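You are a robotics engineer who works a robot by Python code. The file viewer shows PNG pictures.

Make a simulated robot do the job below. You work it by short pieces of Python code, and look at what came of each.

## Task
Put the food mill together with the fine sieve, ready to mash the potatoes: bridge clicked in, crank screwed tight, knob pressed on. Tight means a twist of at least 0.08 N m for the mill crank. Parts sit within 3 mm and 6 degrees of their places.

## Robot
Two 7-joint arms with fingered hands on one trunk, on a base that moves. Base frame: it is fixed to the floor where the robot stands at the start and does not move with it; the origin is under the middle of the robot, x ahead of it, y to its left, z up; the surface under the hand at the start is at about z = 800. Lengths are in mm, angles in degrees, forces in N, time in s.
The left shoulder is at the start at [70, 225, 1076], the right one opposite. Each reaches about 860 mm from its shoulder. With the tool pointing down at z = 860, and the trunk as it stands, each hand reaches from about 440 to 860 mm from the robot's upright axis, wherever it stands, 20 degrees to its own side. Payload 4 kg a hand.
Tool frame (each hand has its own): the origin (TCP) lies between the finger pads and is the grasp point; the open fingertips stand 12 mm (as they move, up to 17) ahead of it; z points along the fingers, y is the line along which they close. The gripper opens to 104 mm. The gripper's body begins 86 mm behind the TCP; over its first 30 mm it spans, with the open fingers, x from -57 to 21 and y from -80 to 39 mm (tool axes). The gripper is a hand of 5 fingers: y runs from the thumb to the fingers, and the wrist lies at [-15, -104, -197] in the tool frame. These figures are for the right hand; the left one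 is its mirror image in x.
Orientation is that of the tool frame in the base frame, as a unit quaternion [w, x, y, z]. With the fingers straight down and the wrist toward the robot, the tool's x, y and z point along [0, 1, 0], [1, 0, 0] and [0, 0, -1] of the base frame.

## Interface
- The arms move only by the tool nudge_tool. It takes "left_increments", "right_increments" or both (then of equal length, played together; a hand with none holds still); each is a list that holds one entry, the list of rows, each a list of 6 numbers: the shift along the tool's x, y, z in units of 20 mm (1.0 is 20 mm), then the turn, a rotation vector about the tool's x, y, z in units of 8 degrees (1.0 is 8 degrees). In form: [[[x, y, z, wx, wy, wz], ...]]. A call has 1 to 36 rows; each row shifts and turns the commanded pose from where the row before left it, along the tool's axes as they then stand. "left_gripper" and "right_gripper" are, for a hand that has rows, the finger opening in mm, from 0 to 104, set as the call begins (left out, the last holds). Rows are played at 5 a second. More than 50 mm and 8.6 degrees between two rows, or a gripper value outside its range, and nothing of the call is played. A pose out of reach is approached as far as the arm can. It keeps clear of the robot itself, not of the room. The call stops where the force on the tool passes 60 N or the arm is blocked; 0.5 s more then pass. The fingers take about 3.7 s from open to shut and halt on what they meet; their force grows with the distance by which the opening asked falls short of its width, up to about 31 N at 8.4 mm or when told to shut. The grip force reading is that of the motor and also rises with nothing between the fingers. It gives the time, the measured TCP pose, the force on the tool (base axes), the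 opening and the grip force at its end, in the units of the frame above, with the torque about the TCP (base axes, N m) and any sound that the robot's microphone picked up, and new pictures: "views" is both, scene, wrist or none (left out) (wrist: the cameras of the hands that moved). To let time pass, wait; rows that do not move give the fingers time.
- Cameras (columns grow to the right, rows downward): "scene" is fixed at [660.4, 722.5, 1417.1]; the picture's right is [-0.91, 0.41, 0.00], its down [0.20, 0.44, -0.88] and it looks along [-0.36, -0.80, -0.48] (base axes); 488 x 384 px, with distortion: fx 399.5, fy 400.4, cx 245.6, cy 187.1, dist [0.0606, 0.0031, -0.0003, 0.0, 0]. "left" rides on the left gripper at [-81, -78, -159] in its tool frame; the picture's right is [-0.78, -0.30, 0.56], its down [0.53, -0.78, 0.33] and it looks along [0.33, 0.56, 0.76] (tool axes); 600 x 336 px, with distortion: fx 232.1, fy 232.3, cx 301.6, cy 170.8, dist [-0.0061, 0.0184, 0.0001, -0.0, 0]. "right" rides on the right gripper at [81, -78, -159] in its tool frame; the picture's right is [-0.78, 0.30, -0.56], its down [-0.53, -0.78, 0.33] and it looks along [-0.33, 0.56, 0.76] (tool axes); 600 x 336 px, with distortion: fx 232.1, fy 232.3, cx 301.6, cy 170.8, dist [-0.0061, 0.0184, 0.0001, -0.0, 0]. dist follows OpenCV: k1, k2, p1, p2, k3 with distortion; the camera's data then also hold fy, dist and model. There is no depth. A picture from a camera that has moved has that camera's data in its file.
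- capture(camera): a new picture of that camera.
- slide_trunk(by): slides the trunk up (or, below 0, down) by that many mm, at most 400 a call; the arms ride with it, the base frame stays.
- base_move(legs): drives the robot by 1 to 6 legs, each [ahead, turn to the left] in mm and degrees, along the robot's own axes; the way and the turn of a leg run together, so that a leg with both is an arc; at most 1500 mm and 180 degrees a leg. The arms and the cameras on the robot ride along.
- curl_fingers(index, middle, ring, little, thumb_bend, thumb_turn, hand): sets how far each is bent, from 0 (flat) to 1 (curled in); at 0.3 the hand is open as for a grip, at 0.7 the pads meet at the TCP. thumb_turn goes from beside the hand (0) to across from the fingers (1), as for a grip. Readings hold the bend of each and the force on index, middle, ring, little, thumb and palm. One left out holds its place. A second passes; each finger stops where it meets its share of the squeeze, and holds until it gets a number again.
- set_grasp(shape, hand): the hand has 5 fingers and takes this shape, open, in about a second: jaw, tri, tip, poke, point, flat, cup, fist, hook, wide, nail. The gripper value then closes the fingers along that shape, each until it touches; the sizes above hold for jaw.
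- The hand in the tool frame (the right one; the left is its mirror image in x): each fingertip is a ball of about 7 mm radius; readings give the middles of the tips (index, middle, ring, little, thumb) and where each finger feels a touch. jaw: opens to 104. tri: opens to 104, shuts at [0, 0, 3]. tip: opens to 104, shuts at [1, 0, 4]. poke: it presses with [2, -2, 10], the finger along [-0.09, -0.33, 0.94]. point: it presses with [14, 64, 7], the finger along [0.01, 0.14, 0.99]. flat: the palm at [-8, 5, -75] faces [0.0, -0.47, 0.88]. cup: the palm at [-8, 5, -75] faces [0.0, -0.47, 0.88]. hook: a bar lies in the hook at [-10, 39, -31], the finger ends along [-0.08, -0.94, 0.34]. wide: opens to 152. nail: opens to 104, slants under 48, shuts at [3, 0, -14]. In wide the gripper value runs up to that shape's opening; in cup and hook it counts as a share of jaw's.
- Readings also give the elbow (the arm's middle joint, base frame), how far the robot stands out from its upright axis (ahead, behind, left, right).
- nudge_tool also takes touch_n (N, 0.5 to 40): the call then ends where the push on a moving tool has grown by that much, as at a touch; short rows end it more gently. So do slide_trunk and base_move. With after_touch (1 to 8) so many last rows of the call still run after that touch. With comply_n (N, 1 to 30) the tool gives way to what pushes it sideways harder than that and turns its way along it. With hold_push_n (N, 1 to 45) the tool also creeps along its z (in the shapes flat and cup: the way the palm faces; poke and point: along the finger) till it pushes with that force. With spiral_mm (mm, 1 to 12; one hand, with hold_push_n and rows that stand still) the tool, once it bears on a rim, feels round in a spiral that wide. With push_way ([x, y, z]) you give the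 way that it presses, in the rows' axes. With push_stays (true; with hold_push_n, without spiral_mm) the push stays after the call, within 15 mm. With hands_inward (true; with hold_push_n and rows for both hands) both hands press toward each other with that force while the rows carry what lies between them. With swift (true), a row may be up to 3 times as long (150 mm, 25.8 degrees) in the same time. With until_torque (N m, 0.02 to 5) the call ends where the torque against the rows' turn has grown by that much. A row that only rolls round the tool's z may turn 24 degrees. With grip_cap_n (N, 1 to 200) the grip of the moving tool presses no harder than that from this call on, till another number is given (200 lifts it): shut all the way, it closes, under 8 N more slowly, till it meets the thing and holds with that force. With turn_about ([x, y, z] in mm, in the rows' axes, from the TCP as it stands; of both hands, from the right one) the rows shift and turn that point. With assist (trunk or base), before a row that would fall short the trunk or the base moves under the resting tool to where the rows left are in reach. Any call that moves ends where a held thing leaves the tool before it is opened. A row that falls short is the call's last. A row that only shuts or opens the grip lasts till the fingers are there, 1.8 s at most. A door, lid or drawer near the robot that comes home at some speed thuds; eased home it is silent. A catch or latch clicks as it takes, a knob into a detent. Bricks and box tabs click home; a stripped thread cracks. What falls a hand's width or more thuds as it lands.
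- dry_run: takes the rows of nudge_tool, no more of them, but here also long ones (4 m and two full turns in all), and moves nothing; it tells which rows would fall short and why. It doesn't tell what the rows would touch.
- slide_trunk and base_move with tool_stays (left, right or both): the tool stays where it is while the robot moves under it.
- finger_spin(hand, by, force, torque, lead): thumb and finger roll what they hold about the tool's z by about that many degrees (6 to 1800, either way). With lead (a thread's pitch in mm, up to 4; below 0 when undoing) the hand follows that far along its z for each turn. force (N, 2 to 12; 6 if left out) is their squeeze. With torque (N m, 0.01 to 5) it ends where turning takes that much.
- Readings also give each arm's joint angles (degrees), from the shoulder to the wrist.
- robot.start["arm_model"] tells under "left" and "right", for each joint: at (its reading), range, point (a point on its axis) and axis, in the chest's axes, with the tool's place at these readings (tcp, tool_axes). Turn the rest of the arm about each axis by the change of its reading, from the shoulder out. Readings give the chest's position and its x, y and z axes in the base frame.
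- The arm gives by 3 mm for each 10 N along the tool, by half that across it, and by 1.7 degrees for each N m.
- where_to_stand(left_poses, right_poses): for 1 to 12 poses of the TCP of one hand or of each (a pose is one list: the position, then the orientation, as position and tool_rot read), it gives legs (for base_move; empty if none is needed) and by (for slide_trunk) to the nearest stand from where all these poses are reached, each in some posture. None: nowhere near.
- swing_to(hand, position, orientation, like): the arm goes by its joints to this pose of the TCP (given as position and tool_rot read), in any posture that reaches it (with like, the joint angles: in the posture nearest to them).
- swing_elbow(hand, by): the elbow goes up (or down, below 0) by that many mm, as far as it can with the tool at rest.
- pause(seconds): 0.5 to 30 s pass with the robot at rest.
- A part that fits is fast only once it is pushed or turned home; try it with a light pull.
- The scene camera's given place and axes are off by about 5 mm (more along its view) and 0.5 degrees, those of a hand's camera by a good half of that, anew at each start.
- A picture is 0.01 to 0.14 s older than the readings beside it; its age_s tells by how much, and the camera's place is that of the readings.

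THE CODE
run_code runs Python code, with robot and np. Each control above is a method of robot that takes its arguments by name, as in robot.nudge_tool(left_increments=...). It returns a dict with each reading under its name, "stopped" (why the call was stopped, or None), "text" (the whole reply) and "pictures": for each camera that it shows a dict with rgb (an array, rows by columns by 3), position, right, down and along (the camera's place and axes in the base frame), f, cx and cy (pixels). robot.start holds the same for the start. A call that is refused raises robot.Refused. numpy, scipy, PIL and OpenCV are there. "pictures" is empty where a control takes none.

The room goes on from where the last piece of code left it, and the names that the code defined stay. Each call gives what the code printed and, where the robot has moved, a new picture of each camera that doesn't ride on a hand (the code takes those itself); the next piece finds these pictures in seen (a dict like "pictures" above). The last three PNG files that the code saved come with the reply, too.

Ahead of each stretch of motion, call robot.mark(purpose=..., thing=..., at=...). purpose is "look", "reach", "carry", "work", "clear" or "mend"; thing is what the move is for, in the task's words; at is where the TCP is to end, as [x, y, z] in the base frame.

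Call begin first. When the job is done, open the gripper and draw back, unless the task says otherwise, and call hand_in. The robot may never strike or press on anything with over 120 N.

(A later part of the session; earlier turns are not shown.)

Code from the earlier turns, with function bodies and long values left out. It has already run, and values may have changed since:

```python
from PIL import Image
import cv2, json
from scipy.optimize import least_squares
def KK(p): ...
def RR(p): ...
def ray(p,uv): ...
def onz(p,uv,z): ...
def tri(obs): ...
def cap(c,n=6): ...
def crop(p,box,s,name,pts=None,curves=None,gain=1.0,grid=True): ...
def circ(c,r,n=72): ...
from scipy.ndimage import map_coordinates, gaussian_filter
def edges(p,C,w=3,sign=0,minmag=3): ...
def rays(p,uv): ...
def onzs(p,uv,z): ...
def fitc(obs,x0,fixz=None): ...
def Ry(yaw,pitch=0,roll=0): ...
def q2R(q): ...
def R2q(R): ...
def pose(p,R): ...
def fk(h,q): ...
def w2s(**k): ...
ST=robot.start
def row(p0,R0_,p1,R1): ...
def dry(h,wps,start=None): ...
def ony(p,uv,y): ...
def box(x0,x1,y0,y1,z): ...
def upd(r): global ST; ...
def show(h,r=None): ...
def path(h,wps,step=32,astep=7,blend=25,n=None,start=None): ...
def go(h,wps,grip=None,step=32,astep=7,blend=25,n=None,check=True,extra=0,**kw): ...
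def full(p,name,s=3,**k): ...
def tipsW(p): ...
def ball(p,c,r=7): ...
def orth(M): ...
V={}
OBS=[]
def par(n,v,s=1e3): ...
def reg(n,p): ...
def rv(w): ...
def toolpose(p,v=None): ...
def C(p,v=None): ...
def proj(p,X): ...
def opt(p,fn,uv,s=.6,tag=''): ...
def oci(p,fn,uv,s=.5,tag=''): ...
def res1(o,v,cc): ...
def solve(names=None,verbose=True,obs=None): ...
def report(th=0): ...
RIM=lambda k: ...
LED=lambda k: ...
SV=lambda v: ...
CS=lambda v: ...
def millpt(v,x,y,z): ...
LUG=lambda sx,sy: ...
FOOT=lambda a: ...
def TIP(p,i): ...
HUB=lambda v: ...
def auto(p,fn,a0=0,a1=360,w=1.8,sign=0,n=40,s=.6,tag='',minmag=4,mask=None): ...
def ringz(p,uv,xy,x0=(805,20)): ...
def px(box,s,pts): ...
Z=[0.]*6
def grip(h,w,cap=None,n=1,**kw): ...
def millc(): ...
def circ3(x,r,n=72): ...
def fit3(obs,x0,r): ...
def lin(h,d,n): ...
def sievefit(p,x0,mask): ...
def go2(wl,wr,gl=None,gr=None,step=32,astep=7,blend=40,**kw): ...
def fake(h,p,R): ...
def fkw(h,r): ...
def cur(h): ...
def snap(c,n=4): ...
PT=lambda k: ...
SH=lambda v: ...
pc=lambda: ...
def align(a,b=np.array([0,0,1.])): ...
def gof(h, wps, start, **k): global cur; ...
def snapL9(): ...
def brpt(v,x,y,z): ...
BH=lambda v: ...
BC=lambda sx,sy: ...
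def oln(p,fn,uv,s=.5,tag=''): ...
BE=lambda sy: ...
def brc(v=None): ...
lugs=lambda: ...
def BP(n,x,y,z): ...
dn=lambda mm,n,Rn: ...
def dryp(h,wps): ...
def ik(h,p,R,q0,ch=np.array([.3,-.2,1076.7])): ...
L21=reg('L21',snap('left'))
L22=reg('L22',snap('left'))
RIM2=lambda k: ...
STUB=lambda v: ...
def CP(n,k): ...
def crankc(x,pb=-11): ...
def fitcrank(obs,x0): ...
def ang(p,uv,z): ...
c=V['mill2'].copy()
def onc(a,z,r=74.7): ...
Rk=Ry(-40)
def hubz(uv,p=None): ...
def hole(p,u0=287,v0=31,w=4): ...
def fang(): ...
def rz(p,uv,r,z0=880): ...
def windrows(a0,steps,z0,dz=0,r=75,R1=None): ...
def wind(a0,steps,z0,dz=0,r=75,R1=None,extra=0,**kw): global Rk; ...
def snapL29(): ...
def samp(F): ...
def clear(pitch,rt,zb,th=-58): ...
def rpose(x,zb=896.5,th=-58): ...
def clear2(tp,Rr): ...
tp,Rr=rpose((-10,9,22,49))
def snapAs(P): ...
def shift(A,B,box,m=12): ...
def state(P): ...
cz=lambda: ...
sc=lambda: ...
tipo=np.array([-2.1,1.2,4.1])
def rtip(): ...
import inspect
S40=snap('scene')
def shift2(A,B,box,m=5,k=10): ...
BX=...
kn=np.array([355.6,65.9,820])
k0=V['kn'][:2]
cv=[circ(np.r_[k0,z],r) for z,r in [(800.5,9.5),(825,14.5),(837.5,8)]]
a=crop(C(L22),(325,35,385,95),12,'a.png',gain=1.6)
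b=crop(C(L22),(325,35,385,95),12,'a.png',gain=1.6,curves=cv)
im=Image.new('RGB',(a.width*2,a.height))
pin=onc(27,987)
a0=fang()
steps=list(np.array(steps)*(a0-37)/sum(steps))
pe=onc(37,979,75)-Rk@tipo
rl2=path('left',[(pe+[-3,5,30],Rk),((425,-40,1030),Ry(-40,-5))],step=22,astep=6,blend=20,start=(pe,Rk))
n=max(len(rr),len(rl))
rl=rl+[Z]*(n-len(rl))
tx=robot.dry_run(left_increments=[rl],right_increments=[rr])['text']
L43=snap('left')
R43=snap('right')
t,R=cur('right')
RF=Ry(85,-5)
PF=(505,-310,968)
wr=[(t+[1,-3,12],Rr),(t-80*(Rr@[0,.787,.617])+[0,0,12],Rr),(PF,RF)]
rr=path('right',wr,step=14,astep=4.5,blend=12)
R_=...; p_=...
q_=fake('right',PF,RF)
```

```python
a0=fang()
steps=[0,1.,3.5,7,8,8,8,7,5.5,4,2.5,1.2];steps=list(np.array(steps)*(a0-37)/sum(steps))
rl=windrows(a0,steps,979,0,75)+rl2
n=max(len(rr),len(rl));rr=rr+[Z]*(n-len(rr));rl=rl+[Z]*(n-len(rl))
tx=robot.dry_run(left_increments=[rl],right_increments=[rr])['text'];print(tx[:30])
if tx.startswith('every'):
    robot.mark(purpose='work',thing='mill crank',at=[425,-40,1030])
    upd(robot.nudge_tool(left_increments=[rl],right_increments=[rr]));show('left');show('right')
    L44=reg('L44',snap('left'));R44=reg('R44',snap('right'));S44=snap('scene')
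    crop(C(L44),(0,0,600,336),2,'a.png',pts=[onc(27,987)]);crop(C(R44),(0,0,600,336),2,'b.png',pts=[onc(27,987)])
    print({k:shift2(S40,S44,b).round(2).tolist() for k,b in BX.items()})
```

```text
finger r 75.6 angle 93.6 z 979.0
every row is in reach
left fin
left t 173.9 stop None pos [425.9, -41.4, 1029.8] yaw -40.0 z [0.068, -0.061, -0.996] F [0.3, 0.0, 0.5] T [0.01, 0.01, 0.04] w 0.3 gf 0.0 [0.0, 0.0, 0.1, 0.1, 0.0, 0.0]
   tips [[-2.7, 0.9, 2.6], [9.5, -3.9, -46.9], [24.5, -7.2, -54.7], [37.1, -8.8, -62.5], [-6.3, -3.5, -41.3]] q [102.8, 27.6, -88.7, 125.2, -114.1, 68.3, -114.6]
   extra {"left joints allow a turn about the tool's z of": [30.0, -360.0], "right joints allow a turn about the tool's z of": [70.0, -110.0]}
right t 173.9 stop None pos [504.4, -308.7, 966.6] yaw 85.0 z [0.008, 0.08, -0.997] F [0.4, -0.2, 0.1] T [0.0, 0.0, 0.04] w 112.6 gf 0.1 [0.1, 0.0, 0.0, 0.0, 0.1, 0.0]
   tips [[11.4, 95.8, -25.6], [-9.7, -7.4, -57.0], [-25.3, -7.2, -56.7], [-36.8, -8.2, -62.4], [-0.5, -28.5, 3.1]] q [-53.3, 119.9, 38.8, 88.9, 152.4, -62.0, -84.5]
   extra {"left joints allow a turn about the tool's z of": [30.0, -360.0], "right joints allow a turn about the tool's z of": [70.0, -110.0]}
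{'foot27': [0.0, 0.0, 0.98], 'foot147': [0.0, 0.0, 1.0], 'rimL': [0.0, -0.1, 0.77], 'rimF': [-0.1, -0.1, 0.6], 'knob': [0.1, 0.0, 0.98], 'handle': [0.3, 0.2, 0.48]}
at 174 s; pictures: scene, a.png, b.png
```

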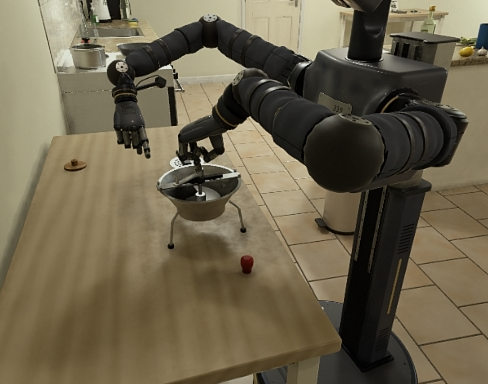

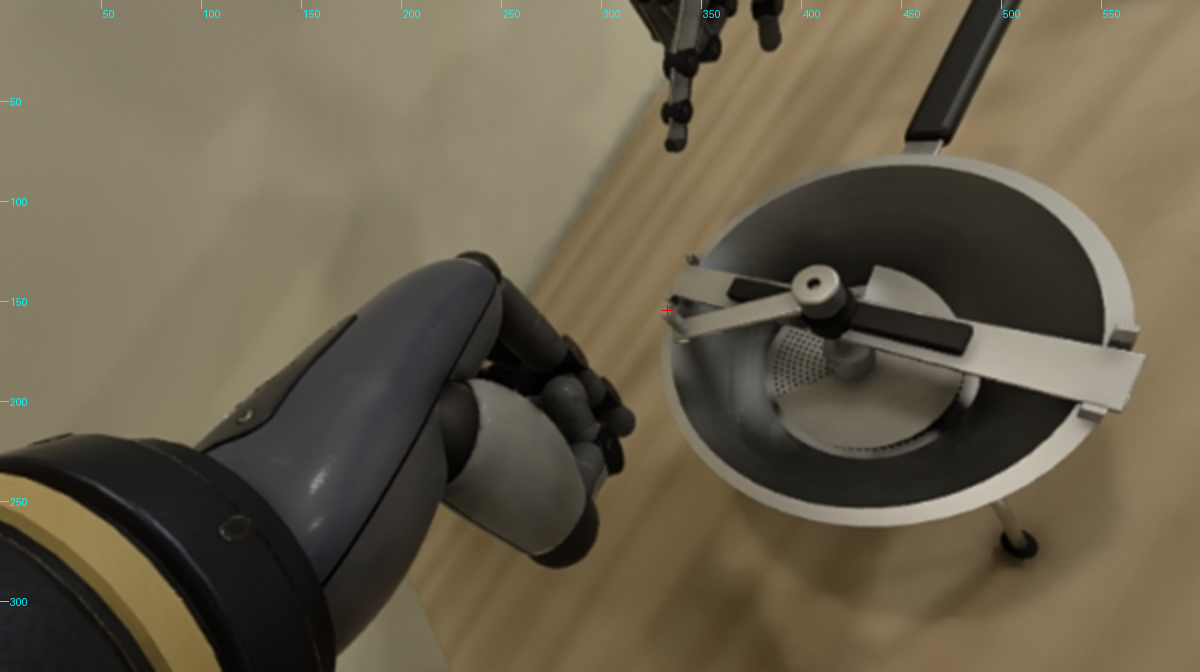

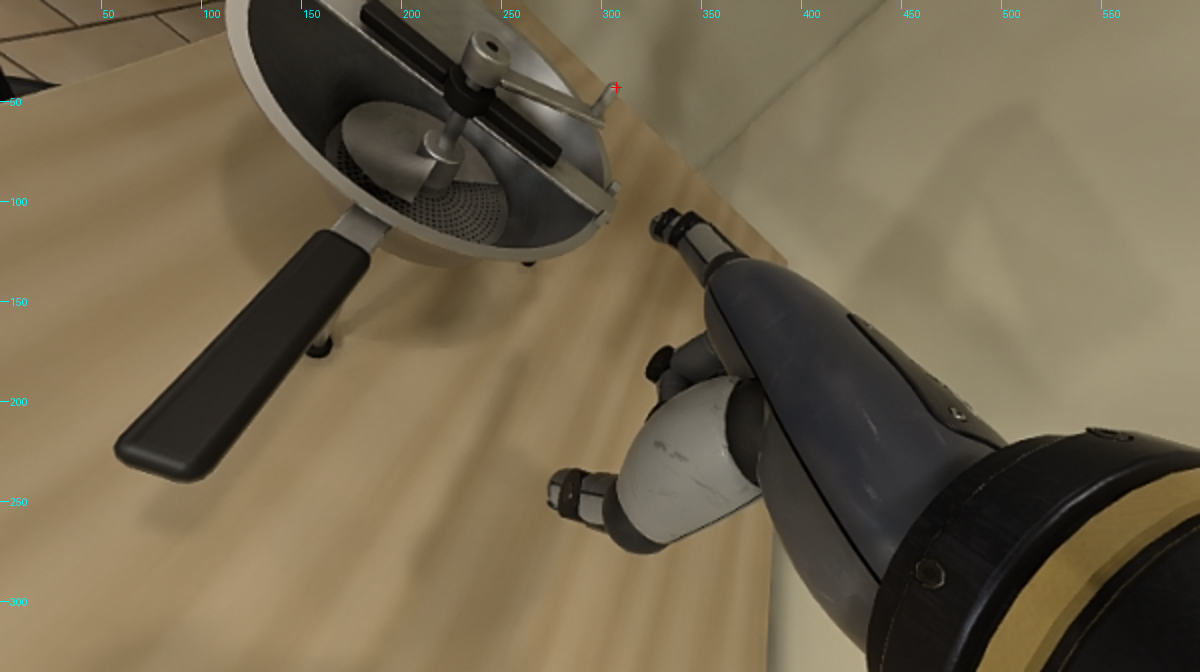

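```python
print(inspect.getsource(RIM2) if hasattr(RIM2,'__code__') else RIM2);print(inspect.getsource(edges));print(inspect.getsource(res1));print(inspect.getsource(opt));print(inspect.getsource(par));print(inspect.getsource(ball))
def pinc(xy,z0=966,z1=987.5): return [circ(np.r_[xy,z0],4),circ(np.r_[xy,z1],4),circ(np.r_[c,977],10)]
rim=[circ(np.r_[c,939.8],97.7),circ(np.r_[c,939.8],104.8)]
def side(ims,name):
    im=Image.new('RGB',(sum(x.width for x in ims),max(x.height for x in ims)));o=0
    for x in ims: im.paste(x,(o,0));o+=x.width
    im.save(name)
pxy=onc(27,0)[:2]
side([crop(C(L44),(320,140,360,180),18,'a.png',gain=1.3),crop(C(L44),(320,140,360,180),18,'a.png',gain=1.3,curves=pinc(pxy)+rim)],'a.png')
side([crop(C(R44),(280,32,320,72),18,'b.png',gain=1.5),crop(C(R44),(280,32,320,72),18,'b.png',gain=1.5,curves=pinc(pxy)+rim)],'b.png')
side([crop(C(L44),(320,60,580,280),3,'c.png',curves=pinc(pxy)+rim),crop(C(R44),(100,0,330,150),4,'c.png',gain=1.4,curves=pinc(pxy)+rim)],'c.png')
```

```text
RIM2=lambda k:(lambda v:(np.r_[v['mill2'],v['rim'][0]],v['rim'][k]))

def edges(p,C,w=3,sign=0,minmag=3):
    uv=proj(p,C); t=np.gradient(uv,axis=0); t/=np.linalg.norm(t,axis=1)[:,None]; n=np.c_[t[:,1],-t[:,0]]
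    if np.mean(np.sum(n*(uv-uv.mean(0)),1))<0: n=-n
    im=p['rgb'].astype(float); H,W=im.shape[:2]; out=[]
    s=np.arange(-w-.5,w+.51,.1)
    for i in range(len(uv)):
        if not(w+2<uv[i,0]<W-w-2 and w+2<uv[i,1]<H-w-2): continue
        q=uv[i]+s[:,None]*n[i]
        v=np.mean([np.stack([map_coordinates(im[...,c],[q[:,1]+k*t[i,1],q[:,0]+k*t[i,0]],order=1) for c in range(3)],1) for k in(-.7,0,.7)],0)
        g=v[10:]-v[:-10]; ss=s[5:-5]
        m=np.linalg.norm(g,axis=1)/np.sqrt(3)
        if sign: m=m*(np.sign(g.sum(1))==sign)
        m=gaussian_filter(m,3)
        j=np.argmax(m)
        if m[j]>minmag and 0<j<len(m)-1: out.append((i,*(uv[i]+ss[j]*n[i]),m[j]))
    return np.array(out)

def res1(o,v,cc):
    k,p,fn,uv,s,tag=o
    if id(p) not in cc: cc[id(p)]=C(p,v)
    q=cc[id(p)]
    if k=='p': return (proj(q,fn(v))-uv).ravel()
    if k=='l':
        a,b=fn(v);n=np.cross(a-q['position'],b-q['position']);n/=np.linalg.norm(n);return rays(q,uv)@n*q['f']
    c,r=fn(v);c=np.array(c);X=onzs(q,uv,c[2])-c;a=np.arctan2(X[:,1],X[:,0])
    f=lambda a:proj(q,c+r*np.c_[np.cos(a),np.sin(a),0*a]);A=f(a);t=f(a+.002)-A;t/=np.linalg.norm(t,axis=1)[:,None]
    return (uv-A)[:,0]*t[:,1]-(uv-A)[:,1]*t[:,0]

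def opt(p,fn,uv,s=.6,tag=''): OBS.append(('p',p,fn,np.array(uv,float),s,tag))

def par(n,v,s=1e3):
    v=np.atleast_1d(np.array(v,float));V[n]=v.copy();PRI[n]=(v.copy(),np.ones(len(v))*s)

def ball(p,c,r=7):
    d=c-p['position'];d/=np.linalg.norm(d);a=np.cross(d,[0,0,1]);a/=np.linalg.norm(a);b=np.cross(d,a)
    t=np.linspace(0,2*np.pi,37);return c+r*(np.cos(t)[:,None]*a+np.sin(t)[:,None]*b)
at 174 s; pictures: a.png, b.png, c.png
```

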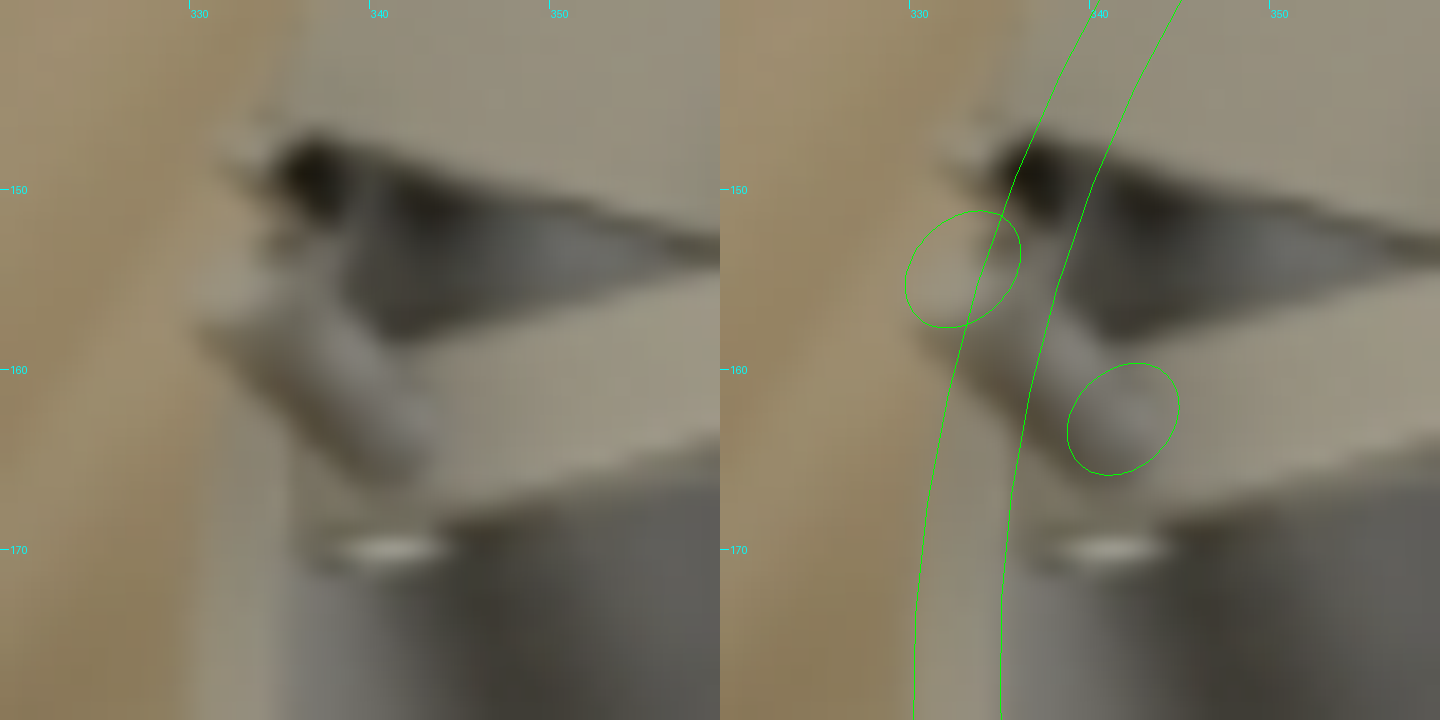

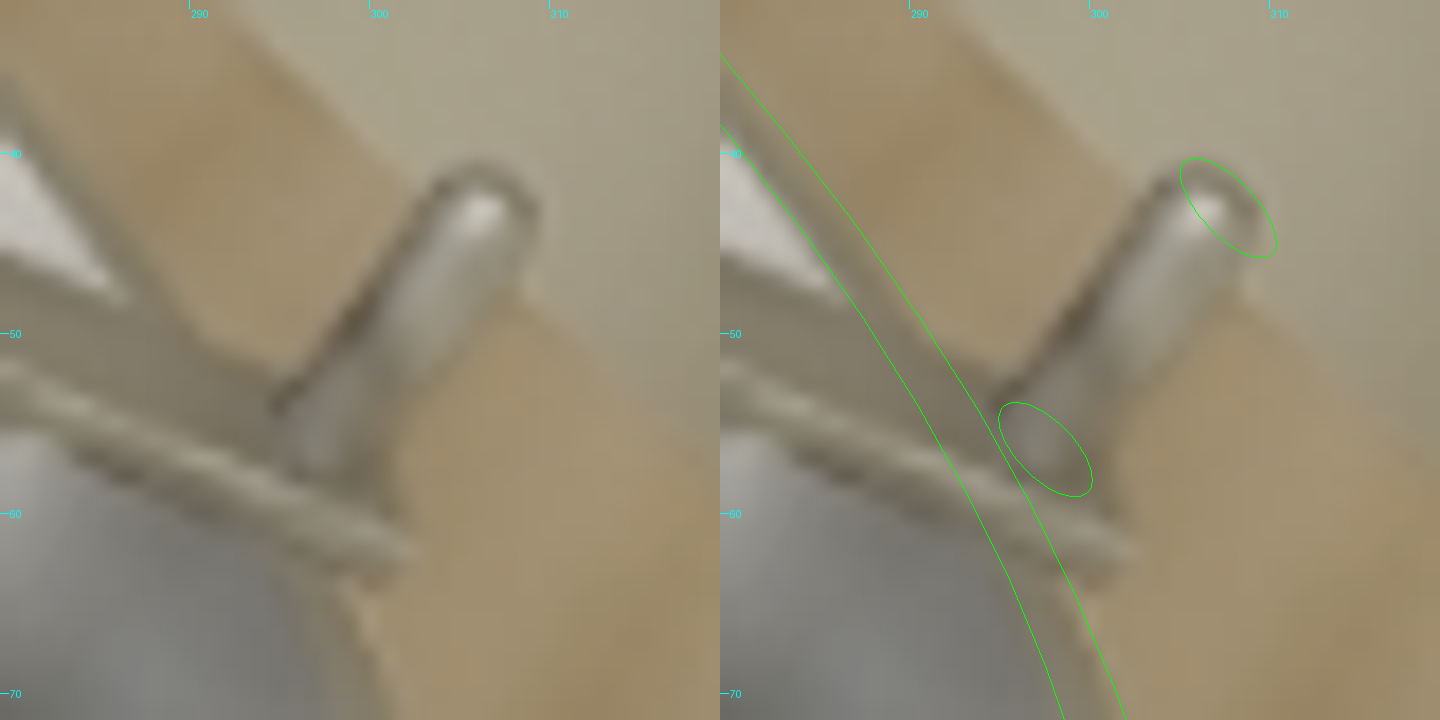

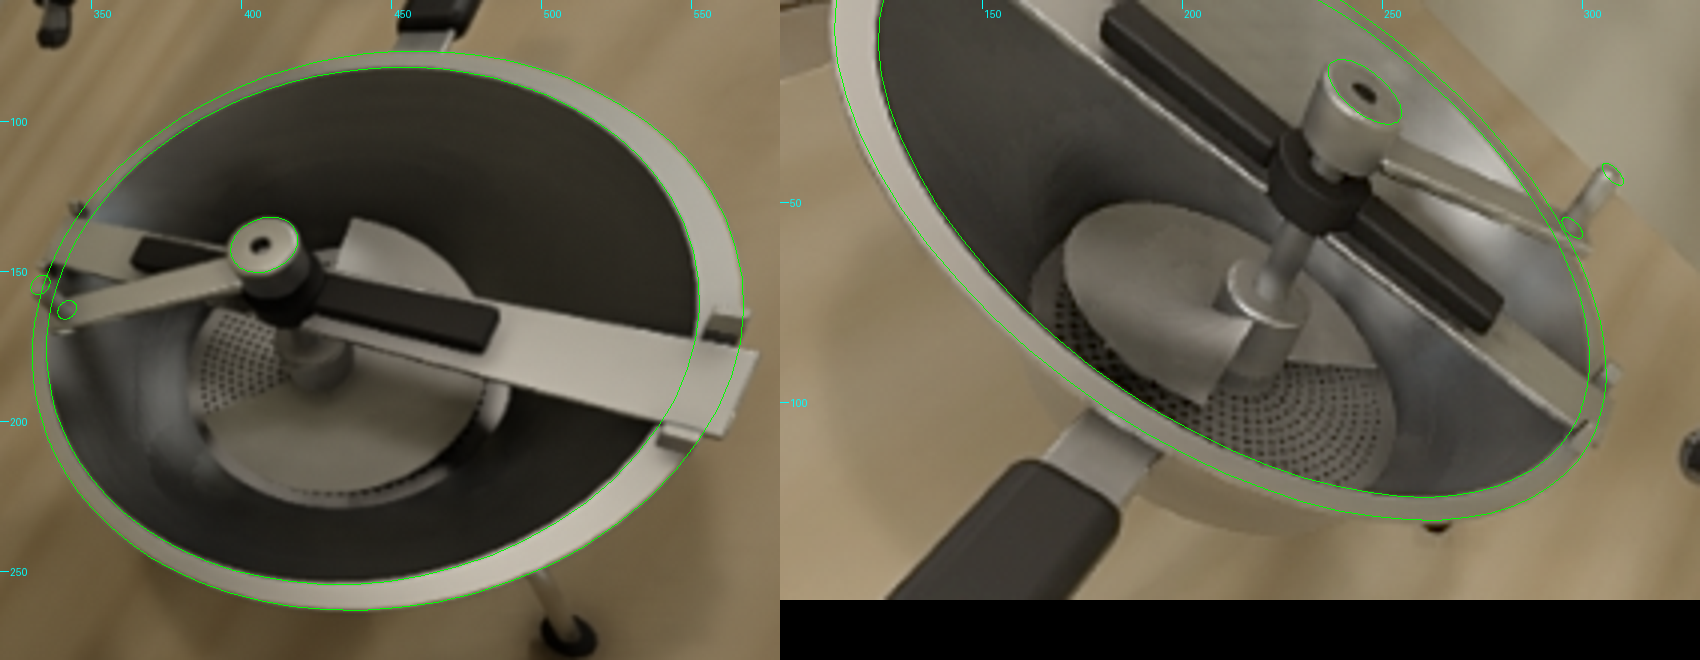

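```python
n0=len(OBS)
auto(L44,RIM2(1),45,160,sign=1);auto(L44,RIM2(1),195,325,sign=1);auto(L44,RIM2(2),80,160,sign=-1);auto(L44,RIM2(2),195,255,sign=-1)
auto(R44,RIM2(1),205,345,sign=1)
solve(names=['d_L44','d_R44'],obs=OBS[n0:])
PT=tri([(C(L44),(332.6,156.0)),(C(R44),(306.6,42.9))]);PB=tri([(C(L44),(340.8,163.9)),(C(R44),(297.4,55.5))]);HT=tri([(C(L44),(406.2,141)),(C(R44),(245.6,22.9))])
print(PT,PB,HT)
Rn=Ry(-50)
robot.mark(purpose='reach',thing='knob',at=[355.6,65.9,832])
upd(robot.set_grasp(shape='tri',hand='left'))
go('left',[((372,55,990),Ry(-50,-2)),((355.6,65.9,935),Rn),((355.6,65.9,866),Rn)],grip=46,step=26,blend=40,grip_cap_n=20)
L45=reg('L45',snap('left'))
crop(C(L45),(0,0,600,336),2,'a.png',curves=cv);crop(C(L45),(280,150,400,270),8,'b.png',curves=cv,gain=1.4)
```

```text
d_L44 [-0.27  0.25  0.33 -0.04  0.02 -0.04] +- [0.22 0.15 0.27 0.07 0.08 0.09]
d_R44 [ 0.26  0.15  0.19  0.02  0.02 -0.06] +- [0.27 0.27 0.32 0.1  0.09 0.08]
(array([ 459.49, -108.1 ,  986.57]), [0.3650356875210603, 0.365035687521077]) (array([ 459.72, -107.87,  966.4 ]), [0.2693931372189412, 0.26939313721902125]) (array([ 393.74, -143.49,  976.92]), [0.2763628774926588, 0.2763628774925897])
left t 177.4 stop None pos [355.6, 66.7, 866.3] yaw -50.2 z [0.001, -0.002, -1.0] F [0.4, -0.1, -0.1] T [0.0, 0.01, -0.01] w 44.2 gf 0.0 [0.0, 0.1, 0.0, 0.1, 0.0, 0.0]
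   tips [[-9.5, 29.4, 3.7], [8.7, 30.2, 3.3], [24.5, -7.2, -54.7], [36.8, -8.1, -62.0], [-0.1, -31.2, 3.1]] q [81.3, 49.7, -102.6, 140.4, -137.8, 56.8, -126.8]
   extra {"left joints allow a turn about the tool's z of": [30.0, -320.0]}
at 177 s; pictures: scene, a.png, b.png
```

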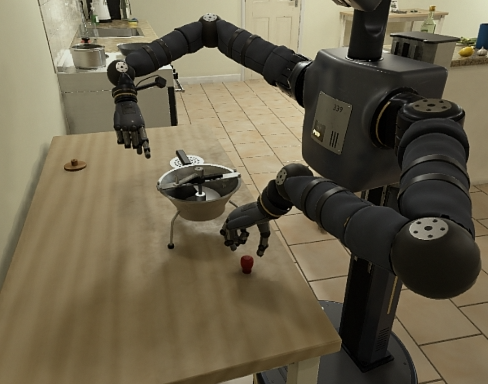

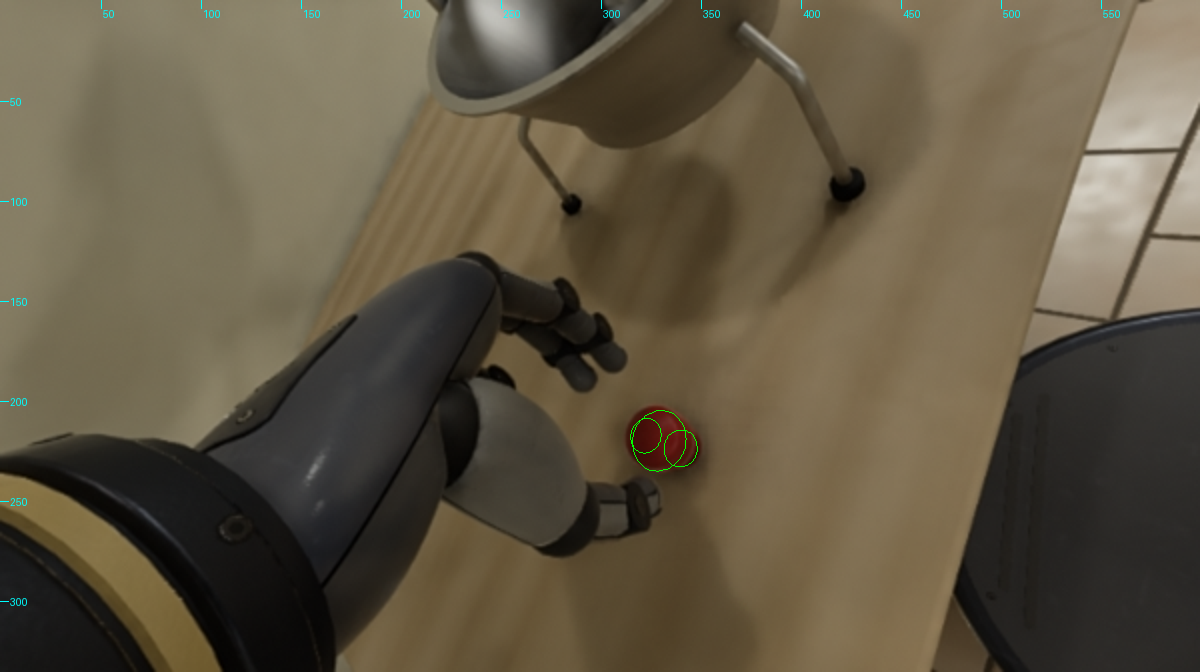

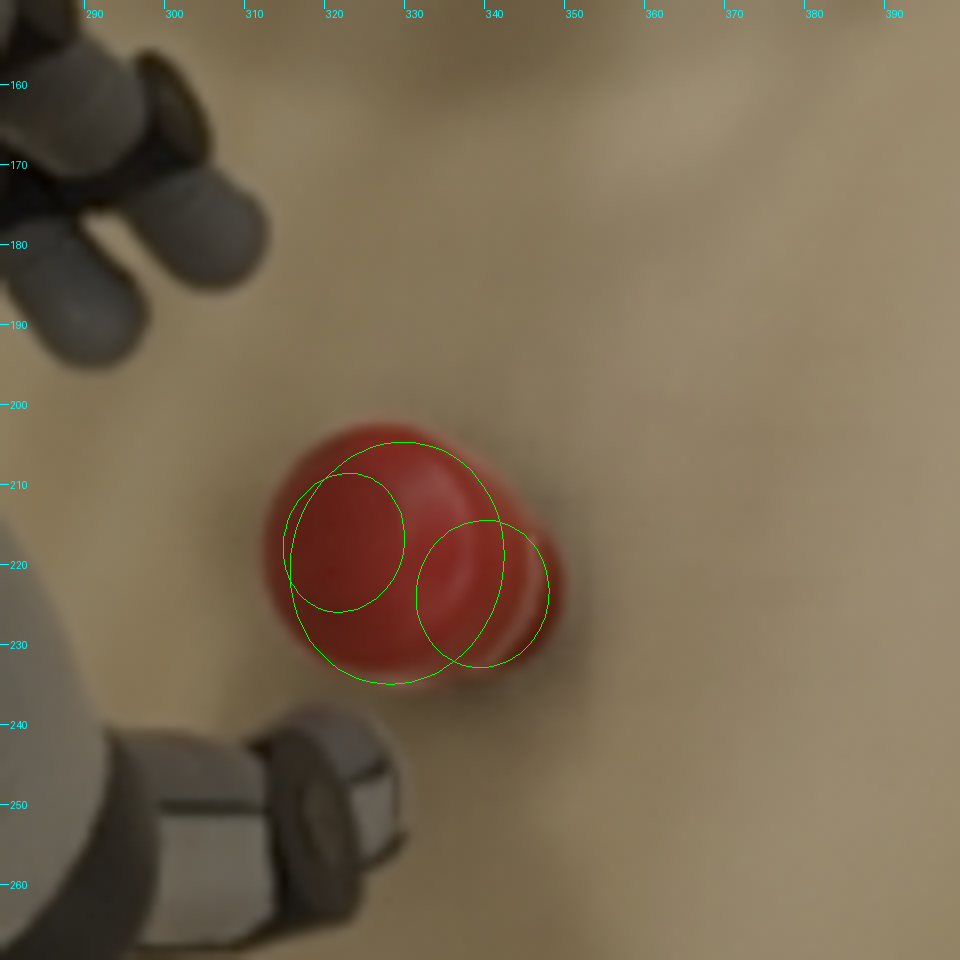

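```python
def redcont(P,seed,rad=35):
    a=P['rgb'].astype(float);x0,y0=int(seed[0]-rad),max(0,int(seed[1]-rad));s=a[y0:y0+2*rad,x0:x0+2*rad]
    k=6;s=cv2.resize(s,None,fx=k,fy=k,interpolation=cv2.INTER_CUBIC)
    rat=s[...,1]/np.maximum(s[...,0],1);core=rat<.55
    # linear measure: G-0.42R is ~0 on the knob, positive on the background
    f=s[...,1]-np.median(rat[core])*s[...,0]
    d=cv2.distanceTransform((~core).astype(np.uint8),cv2.DIST_L2,5);ring=((d>2.5*k)&(d<4*k)).astype(float)
    bg=gaussian_filter(f*ring,2*k)/np.maximum(gaussian_filter(ring,2*k),1e-6)
    m=((f<.5*bg)&(d<2.5*k))|core
    cs=cv2.findContours(m.astype(np.uint8),cv2.RETR_EXTERNAL,cv2.CHAIN_APPROX_NONE)[0];cc=max(cs,key=cv2.contourArea)[::8,0].astype(float)
    return (cc+.5)/k-.5+[x0,y0]
HZ=np.array([0,3,7,11,16,22,27,31,35,37.5]);PR0=np.array([10,10.5,9.5,11,13,14,14.8,14.5,12,8])
def silres(q,uv,base,ax,pr):
    hz=np.linspace(0,37.5,76);r=np.interp(hz,HZ,pr);D=rays(q,uv);o=q['position']-base
    t=(hz[None]-o@ax)/(D@ax)[:,None];X=o+t[...,None]*D[:,None]-hz[None,:,None]*ax
    n=np.linalg.norm(X,axis=2);e=n-r;j=e.argmin(1);i=np.arange(len(uv));u=X[i,j]/n[i,j][:,None]
    return e[i,j]*np.abs(D@ax)/np.hypot(D@ax,(D*u).sum(1))
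KD=[(C(P),redcont(P,proj(C(P),kn).ravel()),w) for P,w in[(L21,1),(L22,1),(L45,1),(S44,.7)]]
def f(x):
    return np.concatenate([w*silres(q_,uv,np.r_[x[:2],800.3]+x[12+3*i:15+3*i],np.array([0,0,1.]),x[2:12]) for i,(q_,uv,w) in enumerate(KD)]+[.2*(x[2:12]-PR0),x[12:]*1.0])
s=least_squares(f,np.r_[k0,PR0,np.zeros(12)]);PR=s.x[2:12];print(s.x[:2],np.c_[HZ,PR].T,s.x[12:].reshape(4,3),s.fun.std())
KN=np.r_[s.x[:2],800.3]+s.x[18:21];print(KN)
side([crop(C(S44),(232,249,262,279),20,'a.png',gain=1.4),crop(C(L45),(300,190,360,250),10,'a.png',gain=1.4,curves=[circ(KN+[0,0,z],r) for z,r in zip(HZ[[0,4,6,9]],PR[[0,4,6,9]])])],'a.png')
```

```text
[355.37  66.15] [[ 0.    3.    7.   11.   16.   22.   27.   31.   35.   37.5 ]
 [10.61 10.1  10.04 10.69 13.17 14.35 14.4  14.72 12.67  8.  ]] [[-0.07  0.13 -0.31]
 [-0.02  0.33 -0.31]
 [-0.43 -0.98  0.08]
 [ 0.51  0.52 -0.9 ]] 0.23183412368818684
[354.95  65.16 800.38]
at 177 s; pictures: a.png
```

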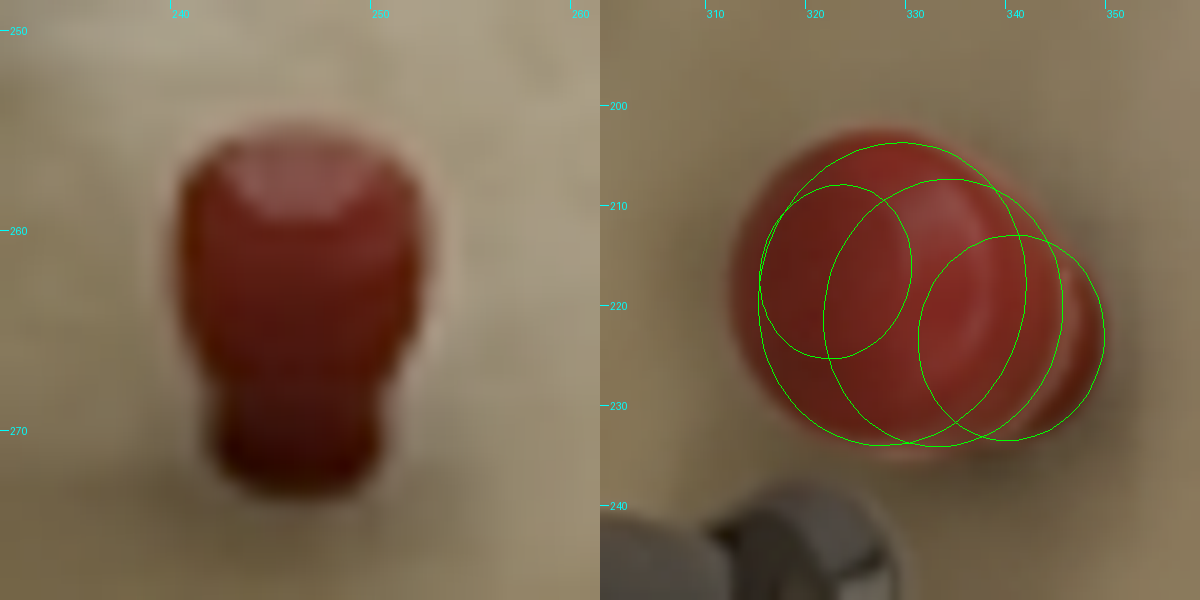

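```python
go('left',[((355.2,65.6,828),Rn)],grip=38,step=14)
grip('left',0,cap=20)
L46=reg('L46',snap('left'));S46=snap('scene')
side([crop(C(S46),(222,239,272,289),14,'a.png',gain=1.4),crop(C(L46),(270,160,370,260),7,'a.png',gain=1.4,curves=[circ(KN+[0,0,z],r) for z,r in zip(HZ[[0,7,9]],PR[[0,7,9]])])],'a.png')
```

```text
left t 178.7 stop None pos [356.7, 68.0, 828.4] yaw -50.2 z [0.001, -0.002, -1.0] F [-0.1, 0.4, -0.6] T [-0.01, -0.04, -0.02] w 37.6 gf 0.0 [0.0, 0.0, 0.0, 0.0, 0.1, 0.1]
   tips [[-8.1, 25.6, 3.7], [8.9, 25.6, 3.6], [24.5, -7.2, -54.7], [35.7, -8.7, -61.7], [-0.2, -27.1, 3.2]] q [75.5, 49.1, -104.8, 137.5, -145.3, 54.7, -126.3]
   extra {"left joints allow a turn about the tool's z of": [30.0, -330.0]}
left t 180.2 stop None pos [356.6, 67.8, 828.7] yaw -50.2 z [0.001, -0.002, -1.0] F [0.2, 0.2, 0.5] T [-0.03, 0.0, 0.01] w 21.0 gf 20.3 [9.4, 9.7, 0.0, 0.0, 18.7, 0.1]
   tips [[-8.9, 16.9, 3.4], [8.7, 16.6, 3.7], [24.3, -6.4, -60.7], [36.0, -8.4, -66.6], [0.1, -19.4, 3.2]] q [75.5, 49.1, -104.8, 137.6, -145.3, 54.7, -126.3]
   extra {'left_mean force': [0.09, 0.08, 0.36], 'left_touch': [[-7.0, 14.8, 3.4], [7.3, 13.0, 3.4], None, None, [-0.9, -13.6, 3.2]], 'right_mean force': [0.03, 0.06, -0.15], "left joints allow a turn about the tool's z of": [30.0, -330.0]}
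at 180 s; pictures: scene, a.png
```

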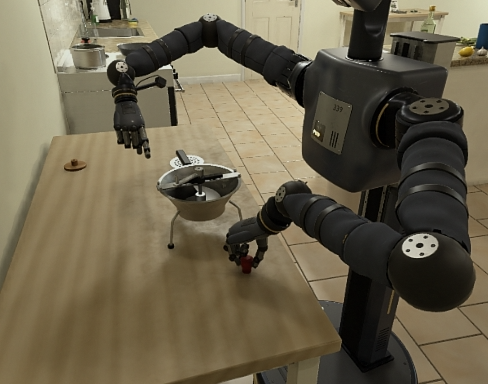

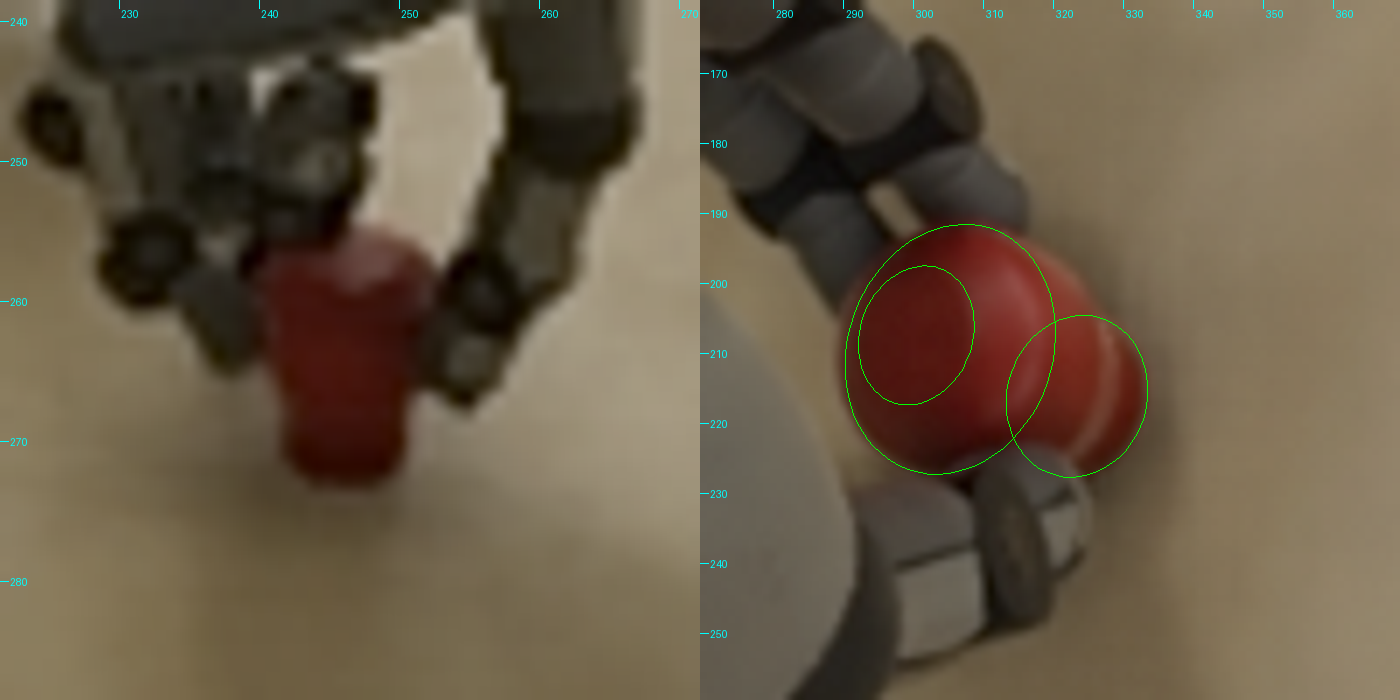

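```python
robot.mark(purpose='carry',thing='knob',at=[459.6,-108,1024])
go('left',[((357,66,935),Rn),((378,40,1015),Rn),((448,-92,1038),Rn),((459.6,-108,1024),Rn)],step=28,blend=30)
L47=reg('L47',snap('left'));R47=snapAs(R44);S47=snap('scene')
pxy=np.array([459.6,-108.0])
t,R=cur('left');kb=t+R@[0,0,27.5]
kc=lambda kb,ax=np.array([0,0,1.]):[circ(kb+ax*z,r) for z,r in zip(HZ[[0,7,9]],PR[[0,7,9]])]
side([crop(C(R47),(280,0,360,80),9,'a.png',gain=1.4,curves=kc(kb)+pinc(pxy)),crop(C(L47),(270,160,370,260),7,'a.png',gain=1.4,curves=kc(kb)+pinc(pxy))],'a.png')
crop(C(S47),(145,135,225,205),10,'b.png',gain=1.4,curves=kc(kb)+pinc(pxy));crop(C(L47),(0,0,600,336),2,'c.png',curves=rim)
```

```text
left t 183.8 stop None pos [460.8, -109.9, 1023.4] yaw -50.0 z [0.0, 0.011, -1.0] F [-0.3, 0.7, 0.0] T [0.01, -0.01, 0.01] w 21.0 gf 19.6 [9.5, 9.6, 0.1, 0.1, 18.5, 0.0]
   tips [[-8.2, 18.1, 4.6], [8.7, 16.6, 3.7], [24.2, -4.3, -65.8], [38.0, -4.9, -70.7], [0.1, -19.4, 3.2]] q [102.2, 14.7, -89.7, 104.9, -103.4, 63.4, -133.7]
   extra {'left_touch': [[-7.4, 15.1, 3.1], [7.1, 13.2, 3.0], None, None, [-1.6, -14.6, 3.4]], "left joints allow a turn about the tool's z of": [20.0, -120.0]}
at 184 s; pictures: scene, a.png, b.png, c.png
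```

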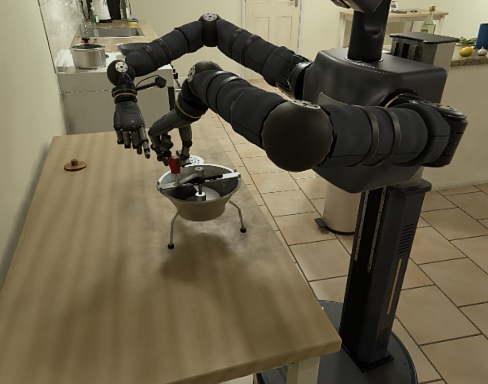

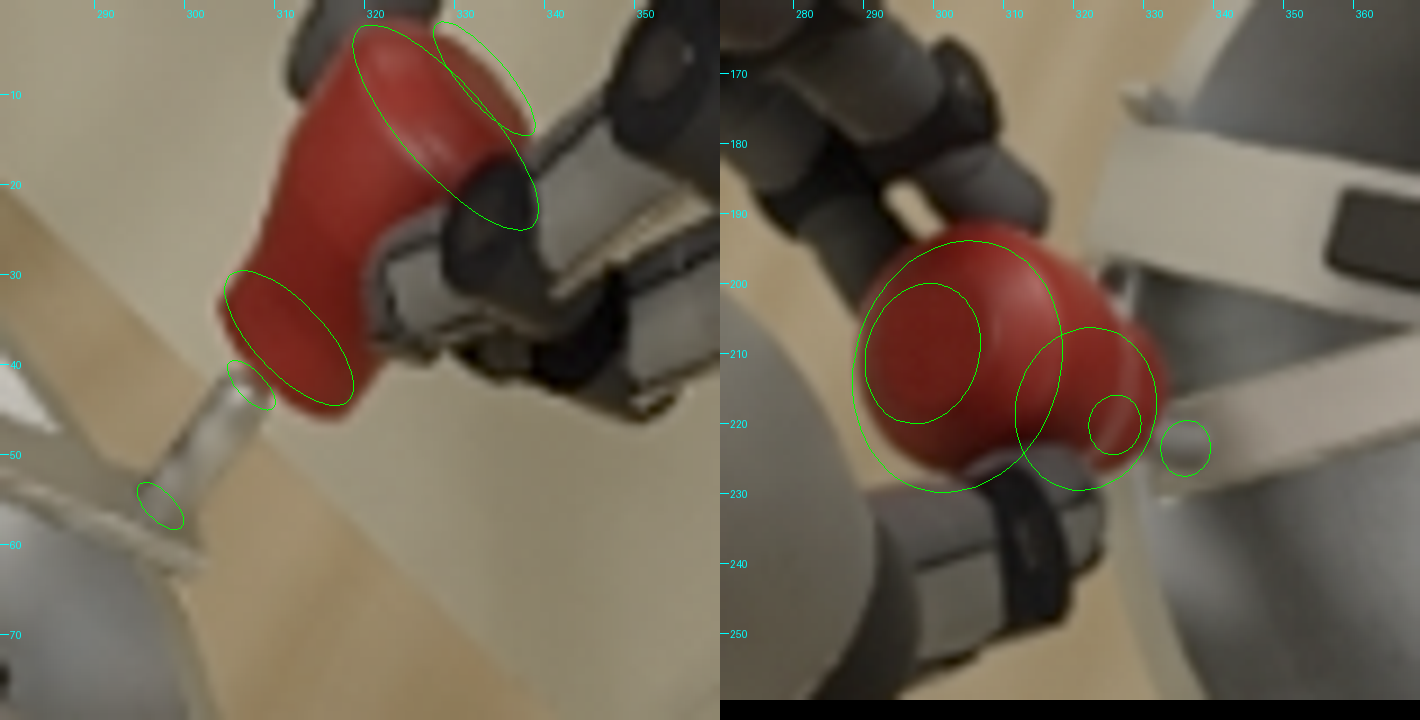

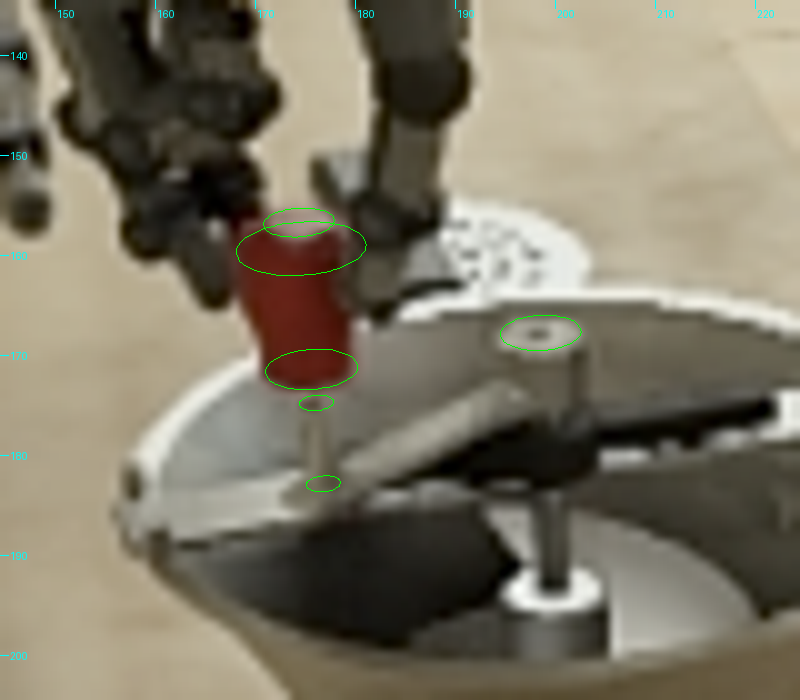

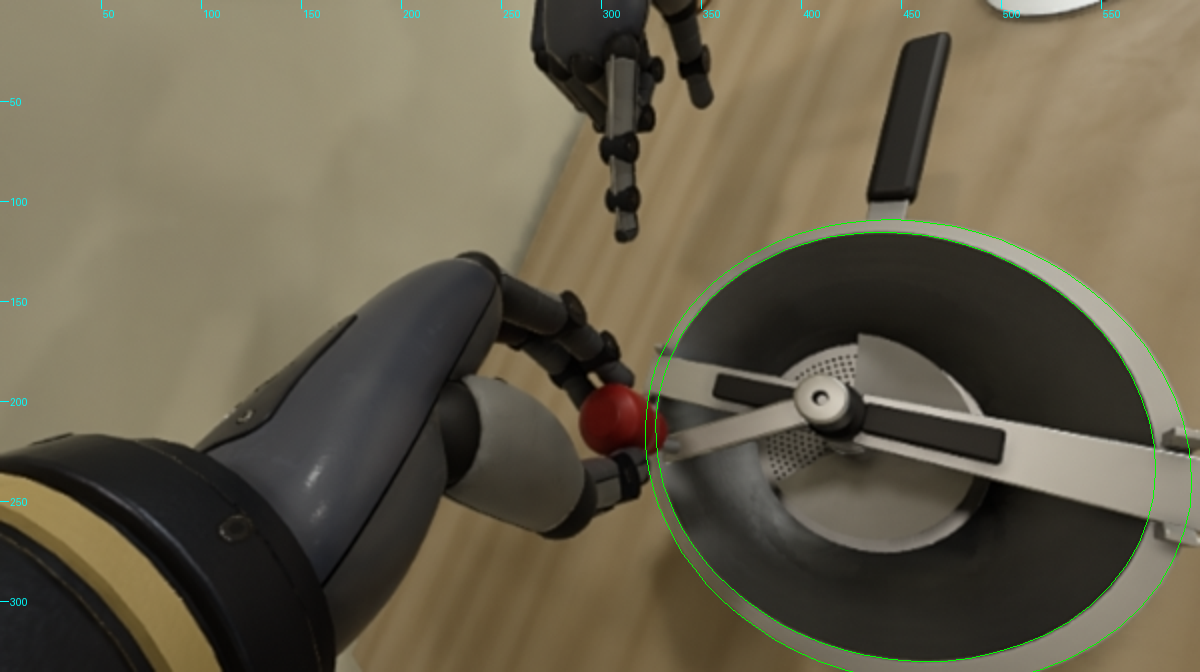

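```python
def regrim(Lp,Rp):
    n0=len(OBS)
    auto(Lp,RIM2(1),50,160,sign=1);auto(Lp,RIM2(1),195,325,sign=1);auto(Lp,RIM2(2),80,160,sign=-1);auto(Lp,RIM2(2),195,255,sign=-1)
    solve(names=['d_'+Lp['name']],obs=OBS[n0:])
    print('right cam shift',shift2(R44,Rp,(220,14,256,58)),shift2(R44,Rp,(285,50,303,66)))
regrim(L47,R47)
def fitk(items,kb0):
    def f(x):
        ax=np.array([x[3],x[4],57.3]);ax/=np.linalg.norm(ax)
        return np.concatenate([w*silres(q_,uv,x[:3],ax,PR) for q_,uv,w in items]+[x[3:]/8])
    s=least_squares(f,np.r_[kb0,0,0],loss='cauchy',f_scale=.35);print('knob base',s.x[:3],'lean',s.x[3:],np.median(abs(s.fun)));return s.x
uR=redcont(R47,(318,24));uR=uR[~((uR[:,0]>318.5)&(uR[:,1]>15)&(uR[:,1]<39.5))]
uL=redcont(L47,(308,210));uL=uL[~((uL[:,0]>301)&(uL[:,0]<324)&(uL[:,1]>221))]
xk=fitk([(C(R47),uR,1),(C(L47),uL,1)],kb)
ax=np.array([xk[3],xk[4],57.3]);ax/=np.linalg.norm(ax)
side([crop(C(R47),(285,0,350,65),11,'a.png',gain=1.4,curves=kc(xk[:3],ax)+pinc(pxy,z1=986.5)),crop(C(L47),(283,180,348,245),11,'a.png',gain=1.4,curves=kc(xk[:3],ax)+pinc(pxy,z1=986.5))],'a.png')
d_=(pxy-[393.7,-143.5]);d_/=np.linalg.norm(d_);n_=np.array([-d_[1],d_[0]])
arm=[np.array([np.r_[pxy+d_*6+s_*n_*7,966],np.r_[pxy-d_*62+s_*n_*7,966]]) for s_ in(1,-1)]
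side([crop(C(L47),(320,200,370,240),16,'b.png',gain=1.2),crop(C(L47),(320,200,370,240),16,'b.png',gain=1.2,curves=arm+pinc(pxy,z1=986.5))],'b.png')
print(toolpose(L47)[0],cur('left')[0])
```

```text
d_L47 [ 0.32  0.17  0.22  0.01 -0.03 -0.  ] +- [0.18 0.2  0.2  0.09 0.09 0.1 ]
right cam shift [ 0.1 -0.1  1. ] [-0.1   0.    0.88]
knob base [ 459.91 -111.12  995.34] lean [-0.56 -0.49] 0.4984627050867052
[ 460.18 -109.25 1023.72] [ 459.84 -109.14 1023.47]
at 184 s; pictures: a.png, b.png
```

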